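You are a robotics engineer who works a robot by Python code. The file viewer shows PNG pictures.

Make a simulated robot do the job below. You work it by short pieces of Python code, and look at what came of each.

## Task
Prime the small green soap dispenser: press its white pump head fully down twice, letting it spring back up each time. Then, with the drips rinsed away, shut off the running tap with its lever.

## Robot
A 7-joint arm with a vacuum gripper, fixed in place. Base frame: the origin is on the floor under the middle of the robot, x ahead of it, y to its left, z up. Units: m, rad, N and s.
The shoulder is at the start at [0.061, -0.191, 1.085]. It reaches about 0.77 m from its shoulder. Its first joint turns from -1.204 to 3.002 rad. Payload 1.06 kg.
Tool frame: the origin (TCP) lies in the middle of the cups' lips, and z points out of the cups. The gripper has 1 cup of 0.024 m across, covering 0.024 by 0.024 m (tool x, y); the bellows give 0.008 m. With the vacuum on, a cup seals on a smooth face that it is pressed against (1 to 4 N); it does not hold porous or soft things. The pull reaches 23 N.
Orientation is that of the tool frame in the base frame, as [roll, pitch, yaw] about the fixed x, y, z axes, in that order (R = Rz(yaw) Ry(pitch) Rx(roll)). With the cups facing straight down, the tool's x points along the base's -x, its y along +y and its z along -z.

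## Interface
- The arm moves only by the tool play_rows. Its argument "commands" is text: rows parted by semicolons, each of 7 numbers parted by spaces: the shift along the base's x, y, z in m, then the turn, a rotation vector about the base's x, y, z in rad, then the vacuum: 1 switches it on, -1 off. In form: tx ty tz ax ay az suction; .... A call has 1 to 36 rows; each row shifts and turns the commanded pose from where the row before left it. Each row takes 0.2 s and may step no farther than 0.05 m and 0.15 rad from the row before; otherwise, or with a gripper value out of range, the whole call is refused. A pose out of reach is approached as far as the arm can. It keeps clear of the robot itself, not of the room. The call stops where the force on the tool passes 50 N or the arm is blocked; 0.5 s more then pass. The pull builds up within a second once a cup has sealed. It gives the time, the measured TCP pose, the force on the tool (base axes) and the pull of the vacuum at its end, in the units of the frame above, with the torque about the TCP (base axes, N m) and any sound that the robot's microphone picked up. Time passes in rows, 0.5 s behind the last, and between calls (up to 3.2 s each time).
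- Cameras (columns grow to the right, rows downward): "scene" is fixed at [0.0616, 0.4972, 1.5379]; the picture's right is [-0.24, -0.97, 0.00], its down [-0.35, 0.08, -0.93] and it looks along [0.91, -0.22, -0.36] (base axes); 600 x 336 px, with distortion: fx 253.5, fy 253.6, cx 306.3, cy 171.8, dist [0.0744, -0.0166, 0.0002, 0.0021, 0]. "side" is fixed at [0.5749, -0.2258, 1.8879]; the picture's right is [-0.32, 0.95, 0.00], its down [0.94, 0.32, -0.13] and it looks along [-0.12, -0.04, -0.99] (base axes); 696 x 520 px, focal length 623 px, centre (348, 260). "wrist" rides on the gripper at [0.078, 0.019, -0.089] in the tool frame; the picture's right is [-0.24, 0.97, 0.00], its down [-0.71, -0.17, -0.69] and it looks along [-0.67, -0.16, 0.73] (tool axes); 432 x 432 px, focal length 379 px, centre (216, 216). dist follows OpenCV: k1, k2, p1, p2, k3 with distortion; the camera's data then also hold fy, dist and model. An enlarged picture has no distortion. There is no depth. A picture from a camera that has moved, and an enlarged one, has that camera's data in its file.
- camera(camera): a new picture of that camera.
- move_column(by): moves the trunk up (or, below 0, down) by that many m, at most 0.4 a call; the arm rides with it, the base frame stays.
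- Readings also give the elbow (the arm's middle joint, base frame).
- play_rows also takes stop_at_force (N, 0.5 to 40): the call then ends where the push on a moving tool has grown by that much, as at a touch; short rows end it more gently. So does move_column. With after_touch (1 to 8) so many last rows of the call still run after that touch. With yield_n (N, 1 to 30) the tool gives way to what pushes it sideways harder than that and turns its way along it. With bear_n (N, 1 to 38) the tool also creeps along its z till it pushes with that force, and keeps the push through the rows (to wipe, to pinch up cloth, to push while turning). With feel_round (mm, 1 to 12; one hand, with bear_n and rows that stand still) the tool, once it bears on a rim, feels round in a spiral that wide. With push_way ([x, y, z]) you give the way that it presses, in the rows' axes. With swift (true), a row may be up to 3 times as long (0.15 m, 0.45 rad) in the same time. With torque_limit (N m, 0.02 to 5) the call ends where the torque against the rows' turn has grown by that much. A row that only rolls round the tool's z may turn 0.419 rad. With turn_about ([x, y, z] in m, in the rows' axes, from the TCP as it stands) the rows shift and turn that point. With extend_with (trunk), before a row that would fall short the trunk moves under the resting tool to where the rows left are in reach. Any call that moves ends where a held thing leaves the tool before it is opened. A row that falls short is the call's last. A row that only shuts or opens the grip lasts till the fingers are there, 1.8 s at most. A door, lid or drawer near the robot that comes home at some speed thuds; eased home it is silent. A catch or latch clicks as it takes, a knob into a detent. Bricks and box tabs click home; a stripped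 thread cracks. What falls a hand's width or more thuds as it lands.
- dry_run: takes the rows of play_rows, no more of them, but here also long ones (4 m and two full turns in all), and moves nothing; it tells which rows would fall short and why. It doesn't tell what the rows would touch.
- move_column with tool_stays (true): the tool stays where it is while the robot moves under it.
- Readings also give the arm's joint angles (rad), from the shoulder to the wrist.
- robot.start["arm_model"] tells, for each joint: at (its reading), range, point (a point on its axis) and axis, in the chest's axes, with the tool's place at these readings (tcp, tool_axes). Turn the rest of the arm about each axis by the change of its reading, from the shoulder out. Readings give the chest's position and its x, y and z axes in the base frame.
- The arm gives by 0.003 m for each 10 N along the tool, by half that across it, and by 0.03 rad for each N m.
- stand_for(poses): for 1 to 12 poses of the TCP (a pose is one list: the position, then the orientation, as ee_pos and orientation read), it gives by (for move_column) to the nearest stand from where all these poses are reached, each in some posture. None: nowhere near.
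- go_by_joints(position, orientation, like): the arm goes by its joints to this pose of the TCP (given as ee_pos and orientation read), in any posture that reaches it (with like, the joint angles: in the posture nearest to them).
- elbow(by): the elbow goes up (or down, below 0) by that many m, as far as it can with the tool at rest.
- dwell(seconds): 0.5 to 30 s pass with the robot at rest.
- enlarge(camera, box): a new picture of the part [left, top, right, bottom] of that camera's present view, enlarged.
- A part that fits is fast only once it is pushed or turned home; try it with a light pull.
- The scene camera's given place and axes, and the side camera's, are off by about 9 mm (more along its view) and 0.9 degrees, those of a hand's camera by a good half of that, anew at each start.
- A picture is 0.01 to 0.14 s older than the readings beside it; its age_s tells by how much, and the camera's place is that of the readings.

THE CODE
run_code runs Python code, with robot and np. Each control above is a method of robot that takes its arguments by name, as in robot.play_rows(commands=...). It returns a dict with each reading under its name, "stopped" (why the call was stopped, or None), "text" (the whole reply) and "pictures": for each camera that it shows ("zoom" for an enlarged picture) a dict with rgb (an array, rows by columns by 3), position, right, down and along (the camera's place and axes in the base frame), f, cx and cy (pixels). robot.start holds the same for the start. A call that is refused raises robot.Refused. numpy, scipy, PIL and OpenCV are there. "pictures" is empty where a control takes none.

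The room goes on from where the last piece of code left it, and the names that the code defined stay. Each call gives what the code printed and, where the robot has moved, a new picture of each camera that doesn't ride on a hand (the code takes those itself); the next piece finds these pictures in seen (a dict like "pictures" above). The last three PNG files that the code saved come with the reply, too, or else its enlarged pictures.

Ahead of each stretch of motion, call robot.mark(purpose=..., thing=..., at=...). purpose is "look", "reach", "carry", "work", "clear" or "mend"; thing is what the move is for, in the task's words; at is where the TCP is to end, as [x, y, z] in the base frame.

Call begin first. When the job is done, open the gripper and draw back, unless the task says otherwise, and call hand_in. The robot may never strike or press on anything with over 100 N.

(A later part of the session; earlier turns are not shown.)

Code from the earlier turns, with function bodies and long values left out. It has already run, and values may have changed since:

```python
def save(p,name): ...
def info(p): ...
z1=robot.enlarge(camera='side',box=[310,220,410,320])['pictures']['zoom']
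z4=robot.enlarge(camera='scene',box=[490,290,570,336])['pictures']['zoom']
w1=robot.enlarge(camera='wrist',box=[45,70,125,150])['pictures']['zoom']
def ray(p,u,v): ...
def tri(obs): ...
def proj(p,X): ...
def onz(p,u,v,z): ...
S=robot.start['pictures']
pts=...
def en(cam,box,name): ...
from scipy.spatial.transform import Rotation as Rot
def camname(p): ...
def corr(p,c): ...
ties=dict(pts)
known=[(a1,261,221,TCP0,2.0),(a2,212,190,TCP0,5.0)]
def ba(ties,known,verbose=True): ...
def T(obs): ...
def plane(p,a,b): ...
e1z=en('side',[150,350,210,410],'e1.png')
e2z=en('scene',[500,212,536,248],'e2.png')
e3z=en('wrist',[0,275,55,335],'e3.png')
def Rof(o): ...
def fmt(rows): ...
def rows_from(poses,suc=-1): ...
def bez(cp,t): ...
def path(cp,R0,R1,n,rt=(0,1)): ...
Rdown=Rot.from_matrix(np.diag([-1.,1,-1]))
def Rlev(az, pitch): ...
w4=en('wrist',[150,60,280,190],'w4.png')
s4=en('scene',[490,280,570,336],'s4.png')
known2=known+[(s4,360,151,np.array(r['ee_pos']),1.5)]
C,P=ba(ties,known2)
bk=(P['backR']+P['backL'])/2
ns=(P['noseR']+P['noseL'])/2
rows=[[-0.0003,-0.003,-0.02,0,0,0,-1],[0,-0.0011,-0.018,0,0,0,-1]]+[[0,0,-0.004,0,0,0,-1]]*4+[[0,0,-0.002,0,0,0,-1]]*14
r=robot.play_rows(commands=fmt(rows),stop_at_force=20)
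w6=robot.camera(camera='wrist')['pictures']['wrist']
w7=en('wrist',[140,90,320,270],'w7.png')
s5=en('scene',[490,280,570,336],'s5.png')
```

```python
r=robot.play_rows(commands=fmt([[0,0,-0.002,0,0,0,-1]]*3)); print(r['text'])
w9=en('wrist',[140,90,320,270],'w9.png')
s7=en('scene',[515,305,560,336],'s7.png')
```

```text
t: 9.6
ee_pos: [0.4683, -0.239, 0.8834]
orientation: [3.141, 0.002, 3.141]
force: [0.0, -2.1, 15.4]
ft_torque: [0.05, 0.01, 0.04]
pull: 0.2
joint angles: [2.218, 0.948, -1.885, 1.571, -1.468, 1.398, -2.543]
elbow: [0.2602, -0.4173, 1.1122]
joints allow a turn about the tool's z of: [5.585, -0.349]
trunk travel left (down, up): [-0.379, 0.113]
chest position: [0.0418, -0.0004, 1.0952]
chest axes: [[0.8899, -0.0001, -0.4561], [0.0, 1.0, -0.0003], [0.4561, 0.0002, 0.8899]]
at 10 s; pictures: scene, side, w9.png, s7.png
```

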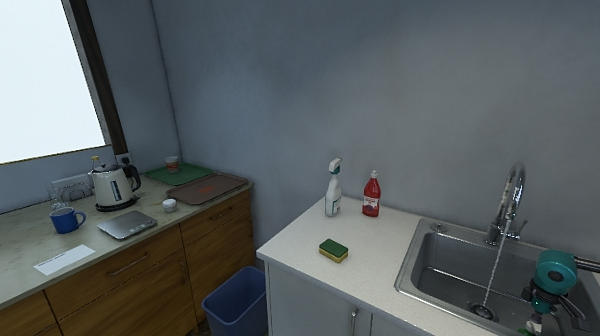

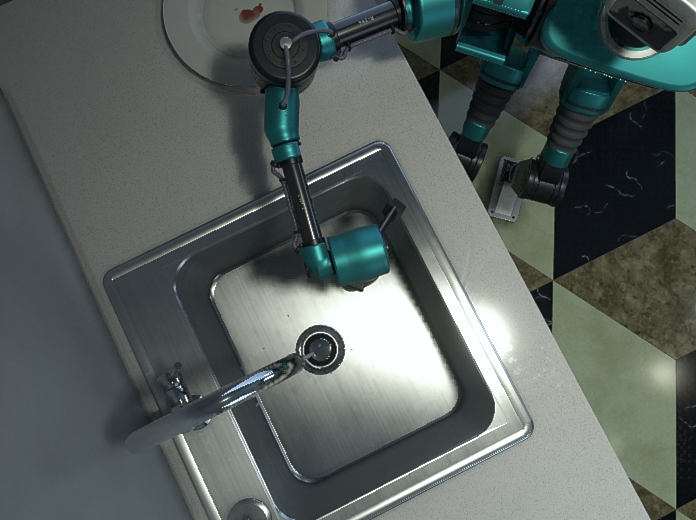

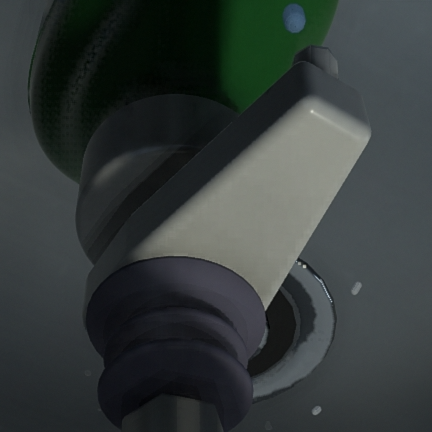

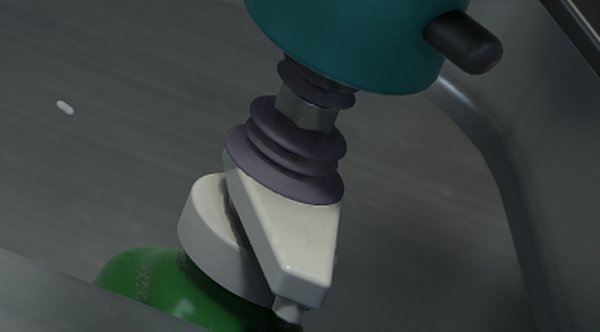

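```python
r=robot.play_rows(commands=fmt([[0,-0.0004,-0.002,0,0,0,-1]]*3)); print(r['text'])
w10=en('wrist',[140,90,320,270],'w10.png')
s8=en('scene',[515,305,560,336],'s8.png')
```

```text
t: 10.5
ee_pos: [0.4683, -0.2391, 0.8829]
orientation: [3.137, 0.007, 3.141]
force: [-0.7, 0.6, 29.6]
ft_torque: [-0.03, -0.01, 0.02]
pull: 0.1
joint angles: [2.215, 0.951, -1.881, 1.569, -1.47, 1.393, -2.546]
elbow: [0.2574, -0.4229, 1.11]
joints allow a turn about the tool's z of: [5.585, -0.349]
trunk travel left (down, up): [-0.379, 0.113]
chest position: [0.0431, 0.0018, 1.0938]
chest axes: [[0.8903, -0.0003, -0.4554], [0.0, 1.0, -0.0007], [0.4554, 0.0007, 0.8903]]
at 11 s; pictures: scene, side, w10.png, s8.png
```

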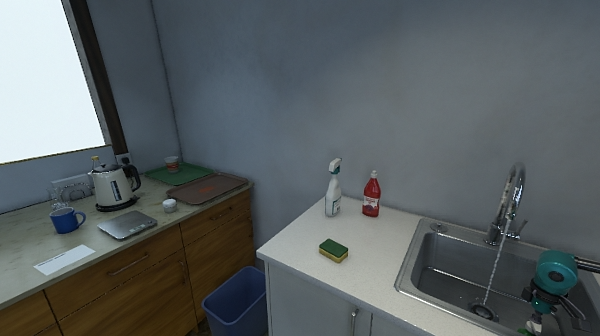

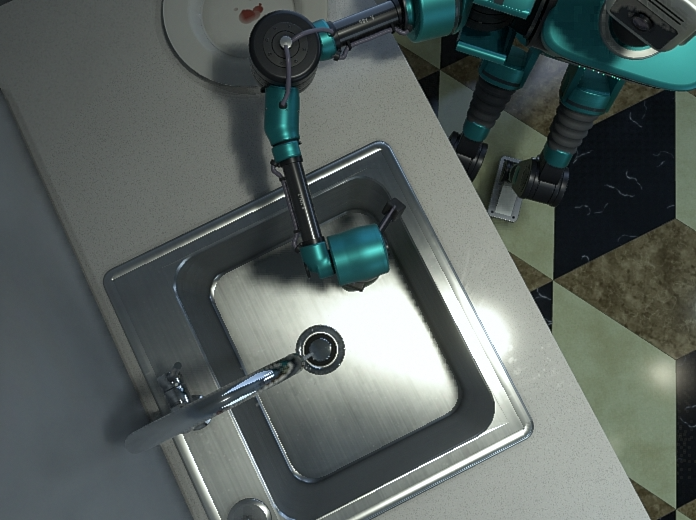

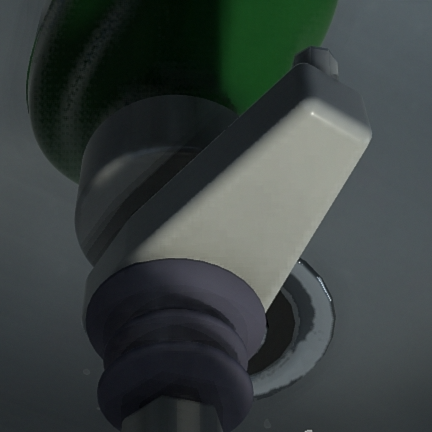

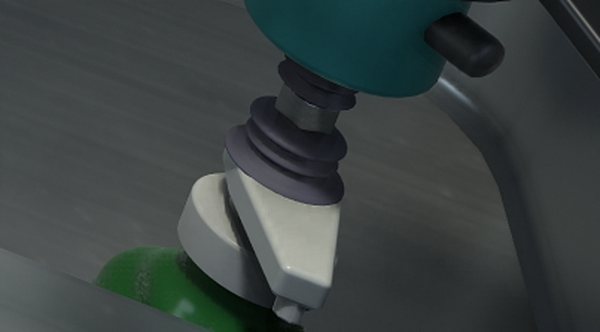

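```python
robot.mark(purpose='work',thing='white pump head: let it spring back up',at=[0.4675,-0.2412,0.908])
r=robot.play_rows(commands=fmt([[0,0,0.008,0,0,0,-1],[0,0,0.011,0,0,0,-1],[0,0,0.011,0,0,0,-1],[0,0,0.007,0,0,0,-1]])); print(r['text'])
w11=en('wrist',[140,90,320,270],'w11.png')
s9=en('scene',[490,280,570,336],'s9.png')
for k in ['backR','backL','noseR','noseL']: print(k,proj(corr(w11,C),P[k]),proj(corr(s9,C),P[k]))
```

```text
t: 11.7
ee_pos: [0.4686, -0.241, 0.9083]
orientation: [-3.14, -0.002, 3.141]
force: [-0.8, -0.4, -0.2]
ft_torque: [0.0, 0.03, -0.03]
pull: 0.0
joint angles: [2.255, 0.956, -1.855, 1.573, -1.45, 1.463, -2.548]
elbow: [0.2551, -0.4211, 1.122]
joints allow a turn about the tool's z of: [5.585, -0.349]
trunk travel left (down, up): [-0.379, 0.113]
chest position: [0.0442, 0.0003, 1.0934]
chest axes: [[0.8895, 0.0, -0.457], [0.0, 1.0, 0.0], [0.457, 0.0, 0.8895]]
backR [108.125  278.5811] [364.1282 211.2382]
backL [215.6431 322.4727] [311.629  194.9096]
noseR [325.4919  43.9933] [364.7601 281.4834]
noseL [380.5922  78.2027] [338.8794 272.8631]
at 12 s; pictures: scene, side, w11.png, s9.png
```

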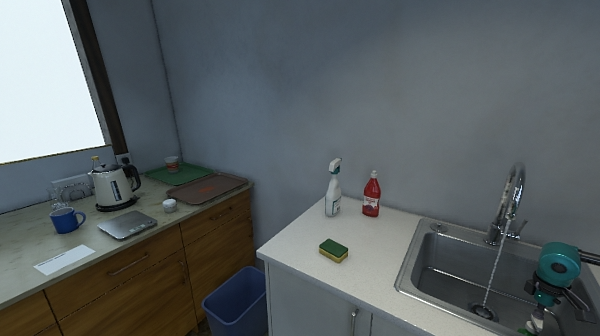

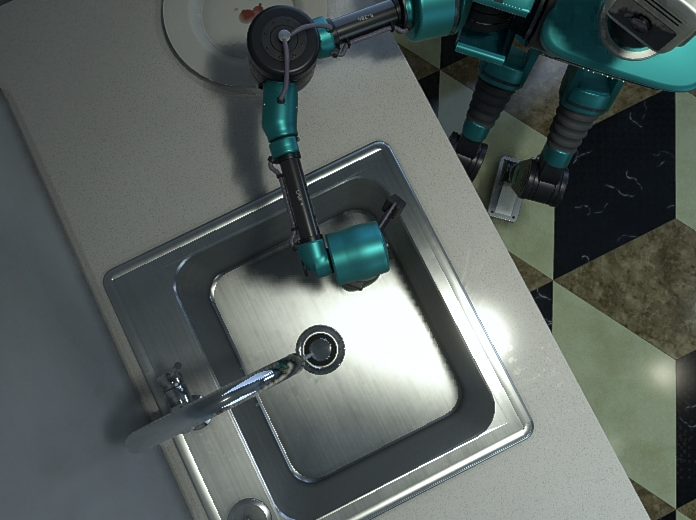

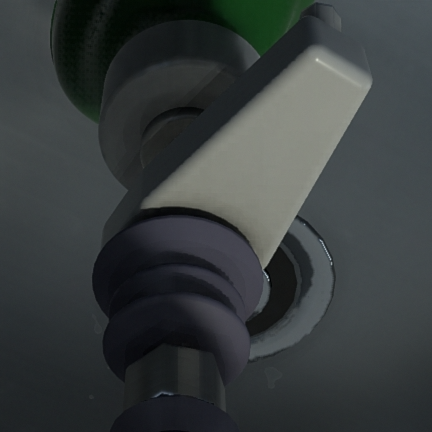

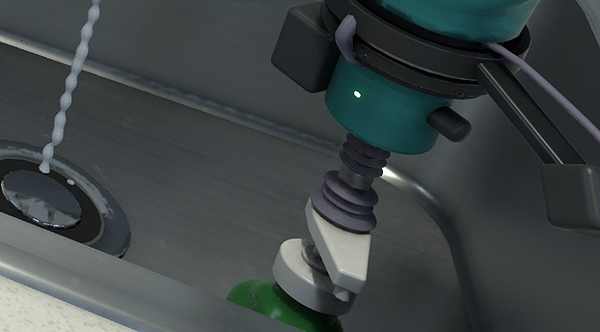

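```python
robot.mark(purpose='work',thing='white pump head: second full press',at=[0.468,-0.241,0.883])
dz=[0.005,0.007,0.007,0.006,0.005,0.004,0.002]
r=robot.play_rows(commands=fmt([[-0.0001,0,-d,0,0,0,-1] for d in dz])); print(r['text'])
w12=en('wrist',[140,90,320,270],'w12.png')
s10=en('scene',[515,305,560,336],'s10.png')
```

```text
t: 13.6
ee_pos: [0.4676, -0.2414, 0.8826]
orientation: [3.137, 0.006, 3.141]
force: [1.1, -3.3, 23.6]
ft_torque: [0.09, 0.03, 0.0]
pull: 0.0
joint angles: [2.199, 0.956, -1.859, 1.571, -1.48, 1.403, -2.546]
elbow: [0.2576, -0.4206, 1.1071]
joints allow a turn about the tool's z of: [5.585, -0.349]
trunk travel left (down, up): [-0.379, 0.113]
chest position: [0.0431, -0.0001, 1.0947]
chest axes: [[0.8902, -0.0002, -0.4556], [0.0, 1.0, -0.0003], [0.4556, 0.0003, 0.8902]]
at 14 s; pictures: scene, side, w12.png, s10.png
```

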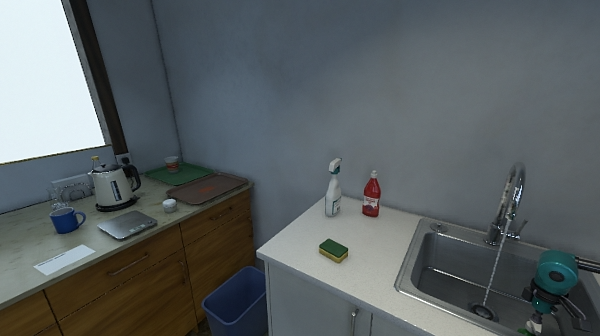

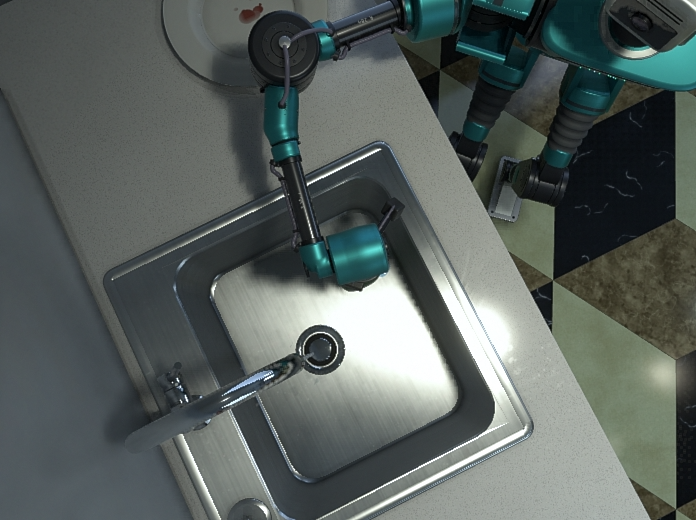

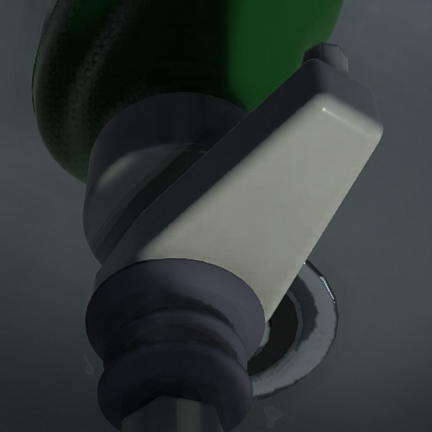

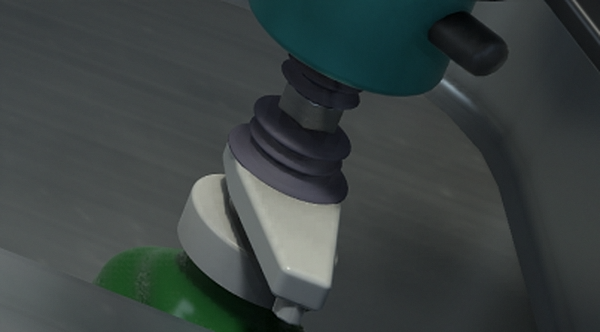

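```python
w13=robot.camera(camera='wrist')['pictures']['wrist']; save(w13,'w13.png')
tip=T([(e1z,331,133),(e2z,372,74),(e3z,18,386)]); print(tip); tip=tip[0]
pl=[plane(e1z,(331,133),(277,240)),plane(e2z,(372,74),(290,200)),plane(e3z,(18,386),(152,165))]
N=np.array([n for o,n in pl]); u_,s_,vt=np.linalg.svd(N); ld=vt[-1]*np.sign(vt[-1][2]); print(ld,s_)
cs=corr(S['side'],C)
e1=onz(cs,376,0,0.912); e2=onz(cs,649,520,0.912); e=(e2-e1)/np.linalg.norm(e2-e1); fr=np.cross([0,0,1],e); up=np.array([0,0,1.])
print(e,fr,ld@e,ld@fr,np.degrees(np.arctan2(ld@fr,ld[2])))
lb=T([(e1z,277,240),(e2z,290,200),(e3z,152,165)]); print(lb); hub=lb[0]-0.016*ld; print('hub',hub,np.linalg.norm(tip-hub))
print('wall f', onz(cs,0,90,0.912)@fr, onz(cs,190,520,0.912)@fr, 'hub f',hub@fr)
RL=Rlev(-30,10); M=RL.as_matrix(); print(M)
def tcp_at(th,rad=0.087):
    d=np.cos(th)*up+np.sin(th)*fr; n=np.cos(th)*fr-np.sin(th)*up
    c=hub+rad*d+rad*(ld@e)*e+0.005*n
    return c+0.012*M[:,0]
th0=np.arctan2(ld@fr,ld[2])
t0=tcp_at(th0); t1=tcp_at(0); prel=t0+0.03*fr; print(t0,t1,prel)
cur=np.array([0.4679,-0.241,0.8723])
lift=[[0,0,0.008,0,0,0,-1],[0,0,0.012,0,0,0,-1],[0,0,0.015,0,0,0,-1],[0,0,0.017,0,0,0,-1]]
p_l=cur+[0,0,0.052]
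cp=[p_l,p_l+[0,0,0.09],prel-0.13*M[:,2]+[0,-0.02,-0.01],prel]
ts=np.linspace(0,1,400); Pp=np.array([bez(cp,t) for t in ts]); L=np.r_[0,np.cumsum(np.linalg.norm(np.diff(Pp,axis=0),axis=1))]; Lt=L[-1]; L/=Lt
n=15; rv=(RL*Rdown.inv()).as_rotvec(); ps=[]
for k in range(n+1):
    u=k/n; s=u+0.8*u*u*(1-u)
    w=0.6*u+0.4*(3*u*u-2*u**3)
    ps.append((np.array([np.interp(s,L,Pp[:,i]) for i in range(3)]),Rot.from_rotvec(rv*w)*Rdown))
r2=lift+rows_from(ps); A=np.array(r2); print(Lt,np.linalg.norm(A[:,:3],axis=1),np.linalg.norm(A[:,3:6],axis=1))
for p,R in ps:
    m=R.as_matrix(); cam=p+m@[0.078,0.019,-0.089]; box=p+m@[-0.055,0,-0.075]; wr=p+m@[0,0,-0.183]
    sp=P['spout']; print(p,cam,[round(float(np.linalg.norm((q-sp)[:2])),3) for q in (p,cam,box,wr)])
print(robot.dry_run(commands=fmt(r2+[list(t0-prel)+[0,0,0,-1],list(t1-t0)+[0,0,0,-1],list(-0.025*fr)+[0,0,0,-1]]))['text'])
```

```text
(array([ 0.6867, -0.427 ,  1.0555]), [0.0003, 0.001, 0.0012])
[-0.3333  0.244   0.9107] [1.5751 0.7204 0.0071]
[ 0.7099  0.7043 -0.    ] [-0.7043  0.7099  0.    ] -0.06475255079618855 0.40796331296732025 24.130811262485395
(array([ 0.7164, -0.4488,  0.9762]), [0.0008, 0.0009, 0.0007])
hub [ 0.7217 -0.4527  0.9616] 0.10342834310804921
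wall f -0.9037299934869167 -0.9033976819851864 hub f -0.8296571475498863
[[-0.1504  0.5     0.8529]
 [ 0.0868  0.866  -0.4924]
 [-0.9848  0.     -0.1736]]
[ 0.6876 -0.4271  1.0271] [ 0.7124 -0.452   1.0368] [ 0.6665 -0.4058  1.0271]
0.3098616856384888 [0.008  0.012  0.015  0.017  0.0216 0.0233 0.0247 0.0256 0.0261 0.0261
 0.0256 0.0248 0.0234 0.0217 0.0195 0.0168 0.0138 0.0102 0.0063] [0.     0.     0.     0.     0.0665 0.0802 0.0917 0.1012 0.1085 0.1138
 0.1169 0.118  0.1169 0.1138 0.1085 0.1012 0.0917 0.0802 0.0665]
[ 0.4679 -0.241   0.9243] [ 0.3899 -0.222   1.0133] [0.166, 0.246, 0.113, 0.166]
[ 0.4697 -0.2435  0.9457] [ 0.3868 -0.2215  1.0294] [0.164, 0.249, 0.115, 0.175]
[ 0.476  -0.2515  0.9667] [ 0.3877 -0.2259  1.0436] [0.156, 0.248, 0.113, 0.182]
[ 0.4867 -0.2646  0.9847] [ 0.393  -0.2348  1.0533] [0.144, 0.241, 0.107, 0.185]
[ 0.5007 -0.2806  0.999 ] [ 0.402  -0.2464  1.0578] [0.13, 0.23, 0.1, 0.186]
[ 0.5168 -0.2979  1.0098] [ 0.414  -0.2591  1.0575] [0.115, 0.217, 0.095, 0.185]
[ 0.5344 -0.3155  1.0178] [ 0.4286 -0.272   1.0533] [0.103, 0.202, 0.091, 0.184]
[ 0.5528 -0.3324  1.0234] [ 0.4454 -0.2844  1.0461] [0.096, 0.185, 0.09, 0.181]
[ 0.5715 -0.3482  1.027 ] [ 0.4641 -0.296   1.0366] [0.093, 0.167, 0.09, 0.177]
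[ 0.5901 -0.3625  1.0291] [ 0.4842 -0.3064  1.0256] [0.095, 0.149, 0.092, 0.171]
[ 0.6079 -0.3748  1.0301] [ 0.5049 -0.3155  1.0139] [0.101, 0.131, 0.094, 0.164]
[ 0.6244 -0.3851  1.0301] [ 0.5256 -0.3232  1.0022] [0.109, 0.115, 0.096, 0.156]
[ 0.6391 -0.3932  1.0295] [ 0.5453 -0.3293  0.991 ] [0.117, 0.1, 0.098, 0.147]
[ 0.6514 -0.3993  1.0286] [ 0.563  -0.3339  0.981 ] [0.125, 0.088, 0.099, 0.139]
[ 0.6608 -0.4034  1.0278] [ 0.5777 -0.337   0.9725] [0.131, 0.08, 0.099, 0.131]
[ 0.6665 -0.4058  1.0271] [ 0.5884 -0.3388  0.9658] [0.134, 0.075, 0.099, 0.126]
every row is in reach
at 17 s; pictures: scene, side, w13.png
```

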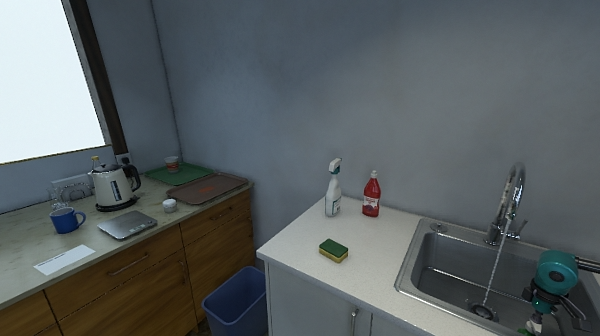

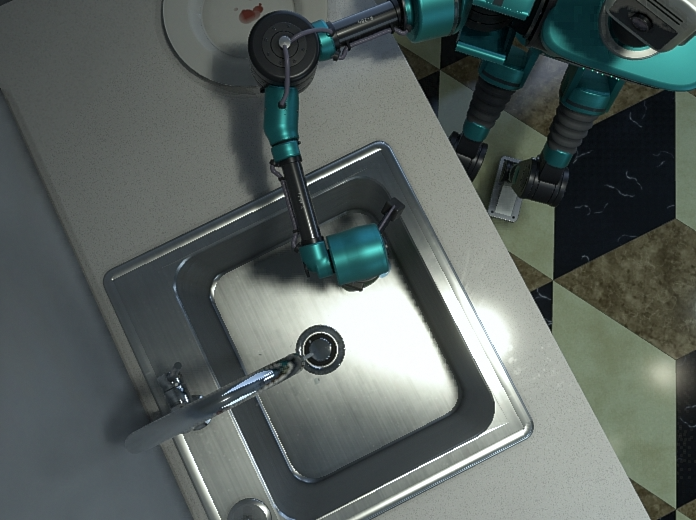

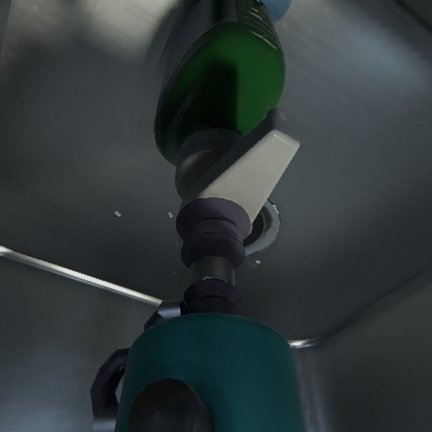

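```python
robot.mark(purpose='reach',thing='lever of the running tap',at=prel.tolist())
r=robot.play_rows(commands=fmt(r2)); print(r['text'])
w14=robot.camera(camera='wrist')['pictures']['wrist']; save(w14,'w14.png')
z7=en('side',[310,220,410,320],'z7.png')
s11=en('scene',[470,200,600,336],'s11.png')
```

```text
t: 21.5
ee_pos: [0.6655, -0.4061, 1.0277]
orientation: [3.126, 1.396, 2.606]
force: [0.3, -0.3, 0.2]
ft_torque: [-0.02, 0.0, 0.0]
pull: 0.0
joint angles: [2.264, 0.965, -1.801, 1.44, -2.82, 0.979, -1.649]
elbow: [0.2514, -0.4233, 1.119]
joints allow a turn about the tool's z of: [4.712, -1.745]
trunk travel left (down, up): [-0.379, 0.113]
chest position: [0.0419, -0.0004, 1.0959]
chest axes: [[0.8906, 0.0, -0.4549], [0.0, 1.0, 0.0], [0.4549, 0.0, 0.8906]]
at 22 s; pictures: scene, side, w14.png, z7.png, s11.png
```

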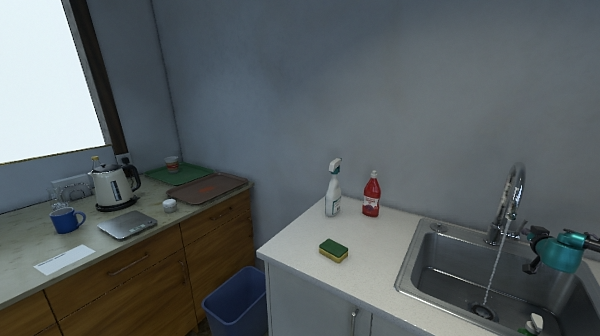

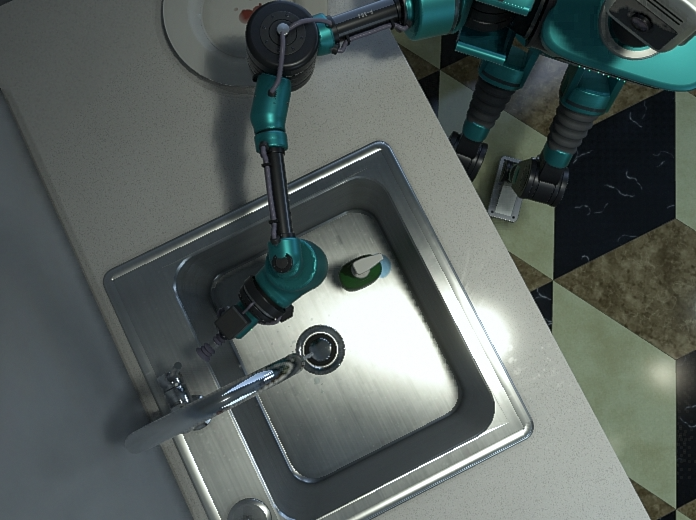

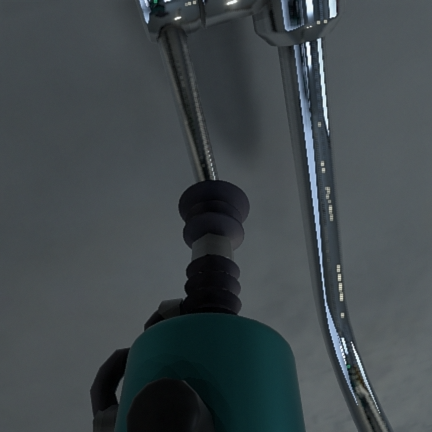

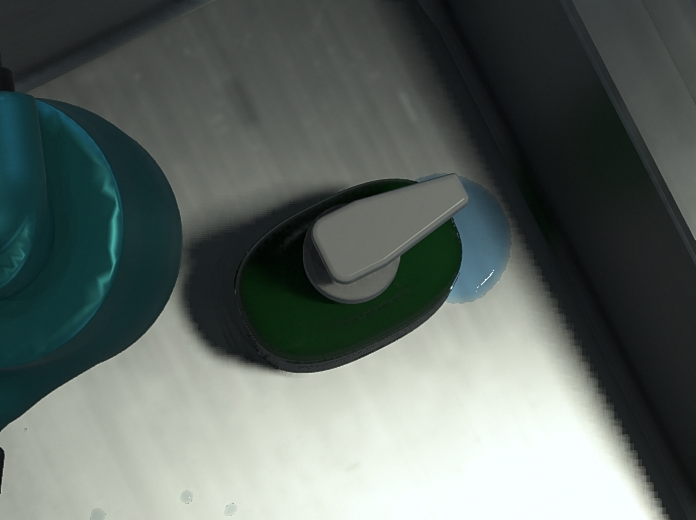

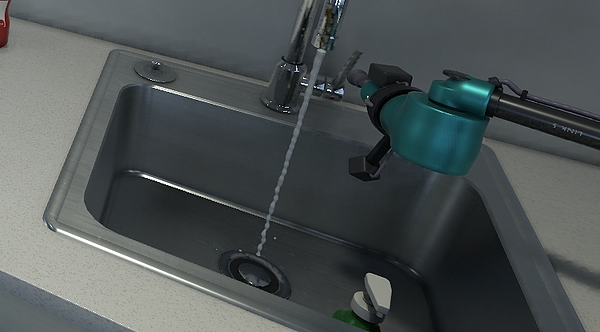

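```python
def blue(p):
    a=p['rgb'].astype(int); m=(a[...,2]-a[...,0]>25)&(a[...,2]>a[...,1]+8); m[:,:400]=False; return int(m.sum()), a[m].mean(0) if m.any() else None
print(blue(z7))
r=robot.dwell(seconds=8); print(r['t'])
z8=en('side',[310,220,410,320],'z8.png'); print(blue(z8))
z9=en('side',[150,315,250,410],'z9.png')
```

```text
(3816, array([ 73.266 , 102.3823, 115.2461]))
33.3
(3833, array([ 73.3308, 102.4409, 115.3352]))
at 34 s; pictures: scene, side, z8.png, z9.png
```

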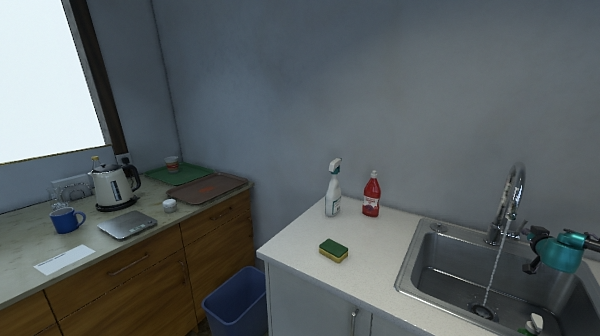

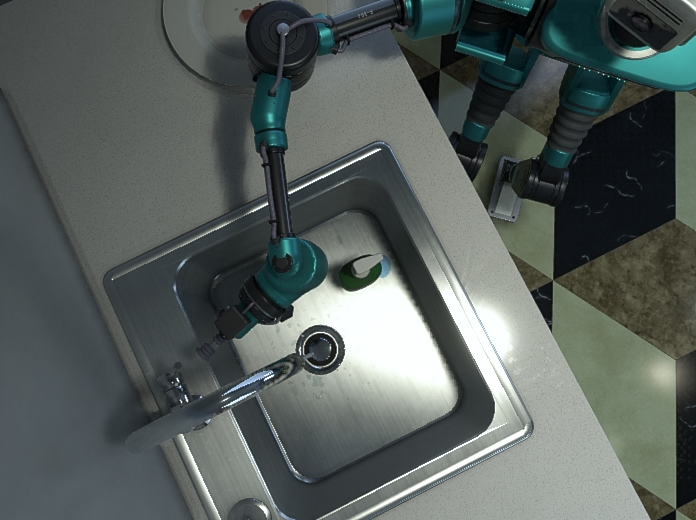

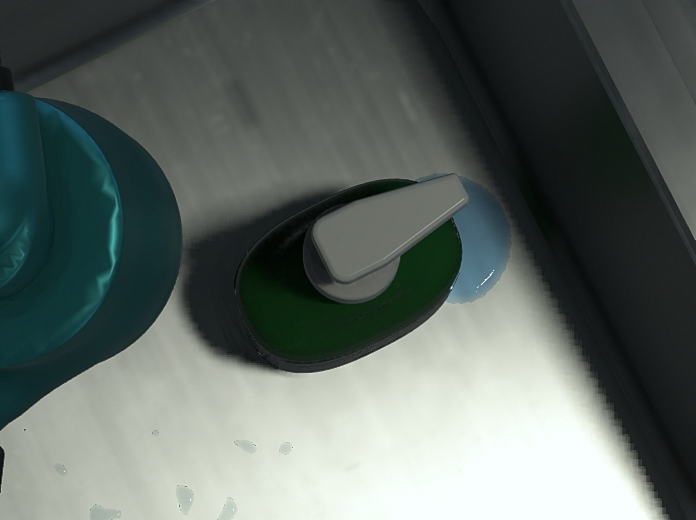

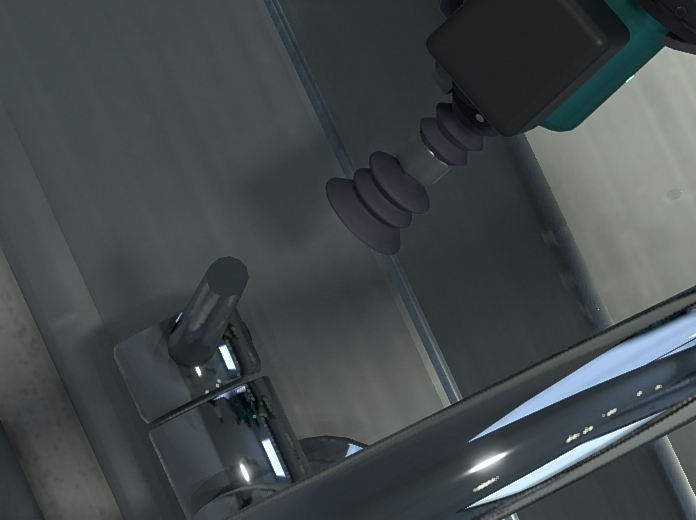

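```python
robot.mark(purpose='work',thing='lever of the running tap: push it shut',at=(t1-0.008*fr).tolist())
wp=[prel+0.5*(t0-prel),t0]+[tcp_at(th) for th in np.linspace(th0,0,10)[1:]]
wp+=[t1-0.002*k*fr for k in range(1,13)]
ps=[(prel,RL)]+[(p,RL) for p in wp]
r=robot.play_rows(commands=fmt(rows_from(ps)),stop_at_force=12); print(r['text'])
z10=en('side',[130,315,230,410],'z10.png')
s12=en('scene',[470,200,600,336],'s12.png')
w15=robot.camera(camera='wrist')['pictures']['wrist']; save(w15,'w15.png')
print((np.array(r['ee_pos'])-t1)@fr,(np.array(r['ee_pos'])-t1)@e)
```

```text
t: 39.1
ee_pos: [0.7175, -0.4617, 1.0368]
orientation: [3.126, 1.394, 2.609]
force: [-5.0, 1.7, -0.5]
ft_torque: [0.0, -0.04, 0.02]
pull: 0.0
joint angles: [2.217, 0.827, -1.778, 0.956, -2.704, 0.656, -1.806]
elbow: [0.285, -0.3938, 1.1215]
joints allow a turn about the tool's z of: [5.061, -1.571]
trunk travel left (down, up): [-0.38, 0.112]
chest position: [0.0414, -0.0002, 1.0959]
chest axes: [[0.8908, -0.0001, -0.4544], [0.0, 1.0, -0.0002], [0.4544, 0.0002, 0.8908]]
stopped in row 20: the force on the tool changed by as much as was asked; the commanded pose now lies on the row's line, as far along as the tool got
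-0.010460390420718209 -0.003178407158972399
at 40 s; pictures: scene, side, z10.png, s12.png, w15.png
```

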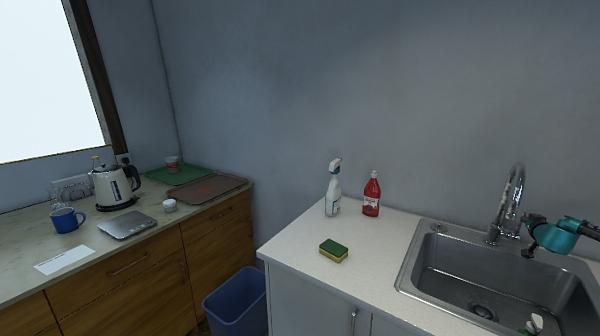

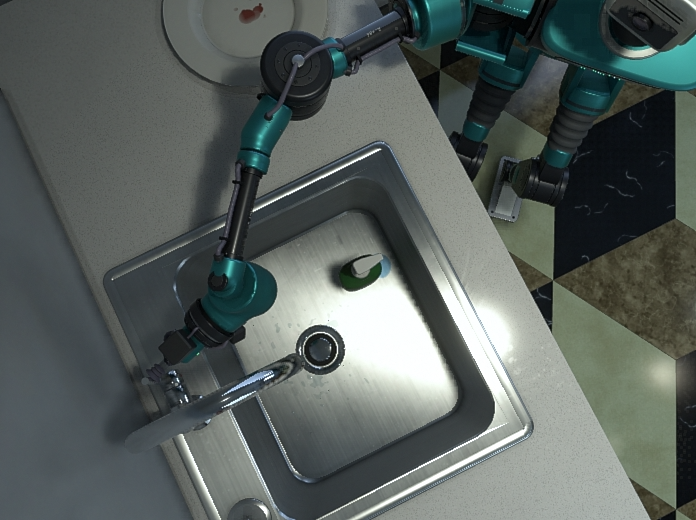

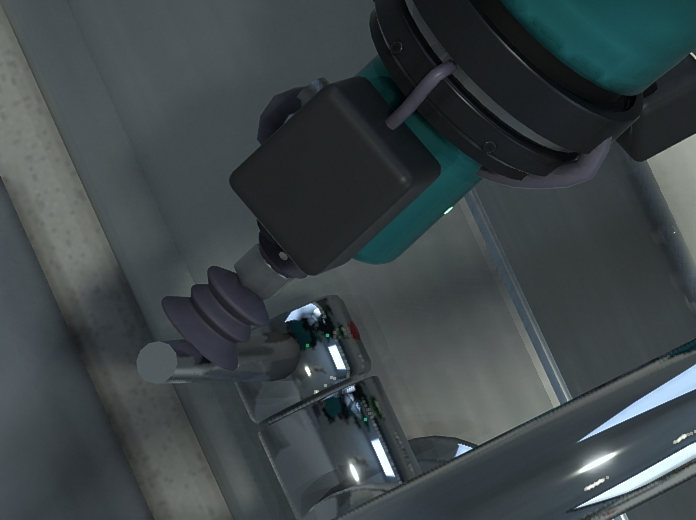

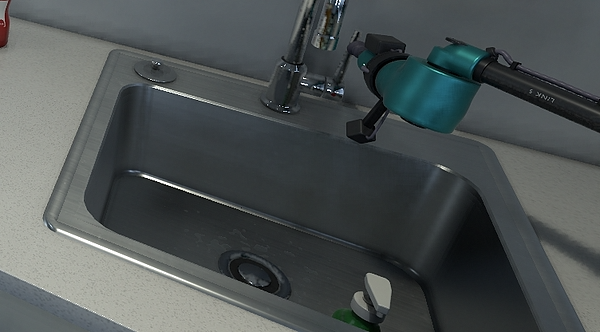

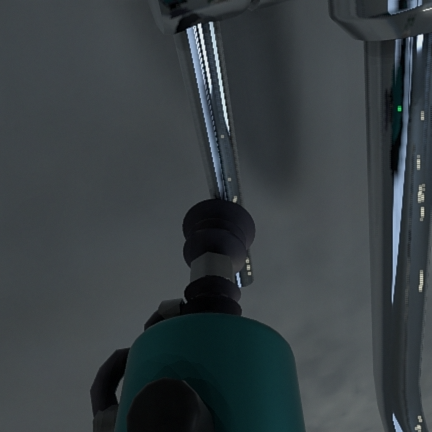

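```python
tp=onz(corr(z10,C),156,361,1.065); print('lever angle',np.degrees(np.arcsin(((tp-hub)@fr)/0.1034)))
cur=np.array(r['ee_pos']); end=cur-0.125*M[:,2]+[0,0,0.035]
ps=path([cur,cur-0.06*M[:,2],end],RL,RL,7)
rows=rows_from(ps)
d=robot.dry_run(commands=fmt(rows)); print(d['text'])
robot.mark(purpose='clear',thing='lever of the tap',at=end.tolist())
r=robot.play_rows(commands=fmt(rows)); print(r['text'])
z11=en('side',[130,315,230,410],'z11.png')
s13=en('scene',[440,180,600,336],'s13.png')
z12=en('side',[310,220,410,320],'z12.png')
```

```text
lever angle -0.9308292486725193
every row is in reach
t: 42.4
ee_pos: [0.6142, -0.3999, 1.0917]
orientation: [3.13, 1.393, 2.612]
force: [-0.1, 0.2, -0.4]
ft_torque: [-0.06, 0.01, -0.02]
pull: 0.2
joint angles: [2.409, 1.115, -1.745, 1.676, -2.698, 1.117, -1.813]
elbow: [0.2127, -0.4493, 1.1384]
joints allow a turn about the tool's z of: [5.236, -1.571]
trunk travel left (down, up): [-0.38, 0.112]
chest position: [0.042, -0.0004, 1.0959]
chest axes: [[0.8905, 0.0, -0.455], [0.0, 1.0, 0.0], [0.455, 0.0, 0.8905]]
at 42 s; pictures: scene, side, z11.png, s13.png, z12.png
```

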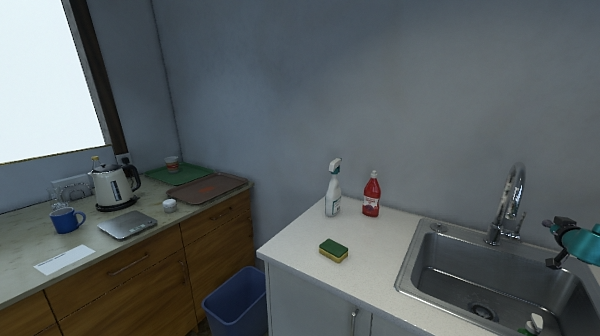

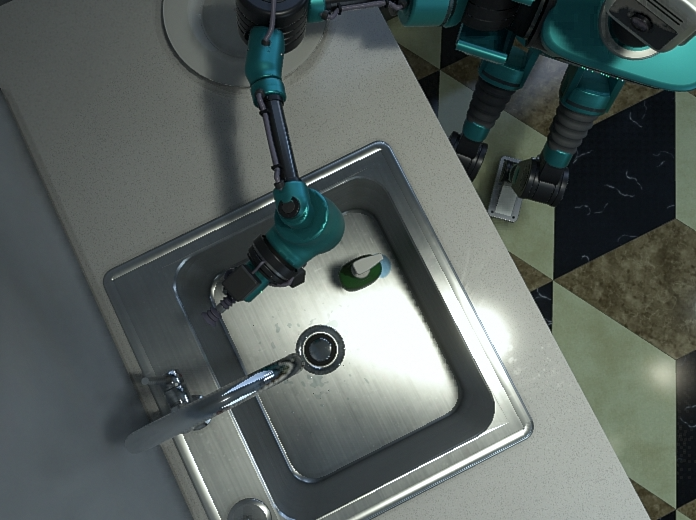

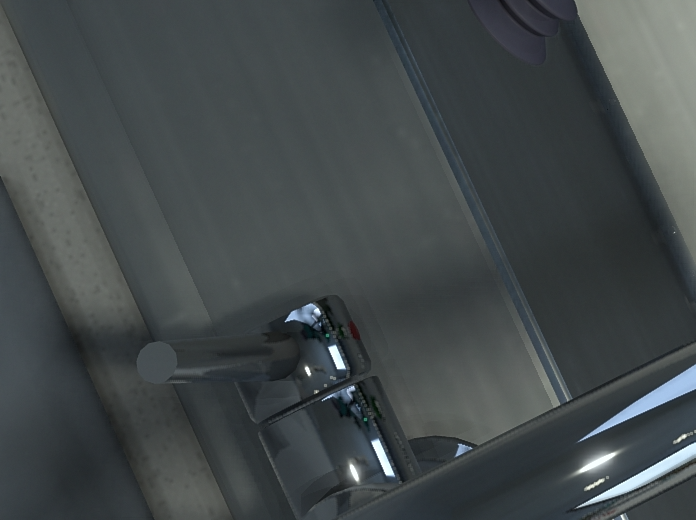

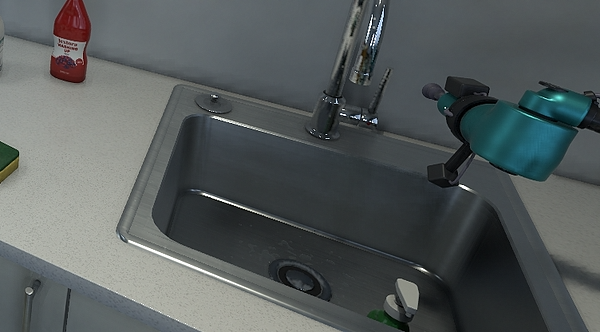

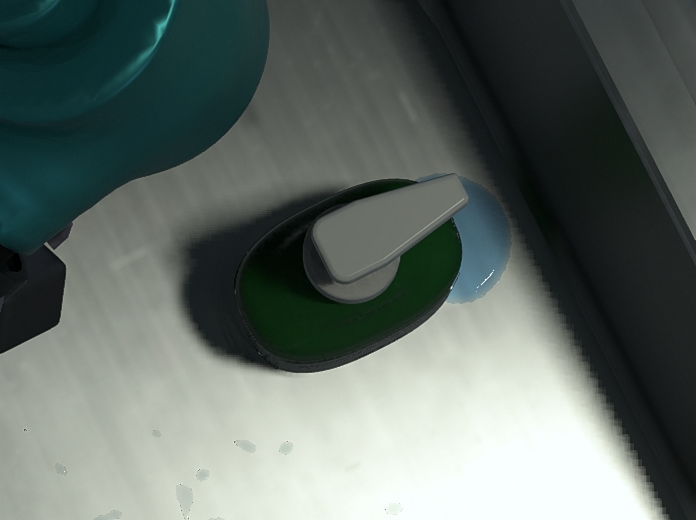

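Request:
hand_in()

```text
Handed in.
```

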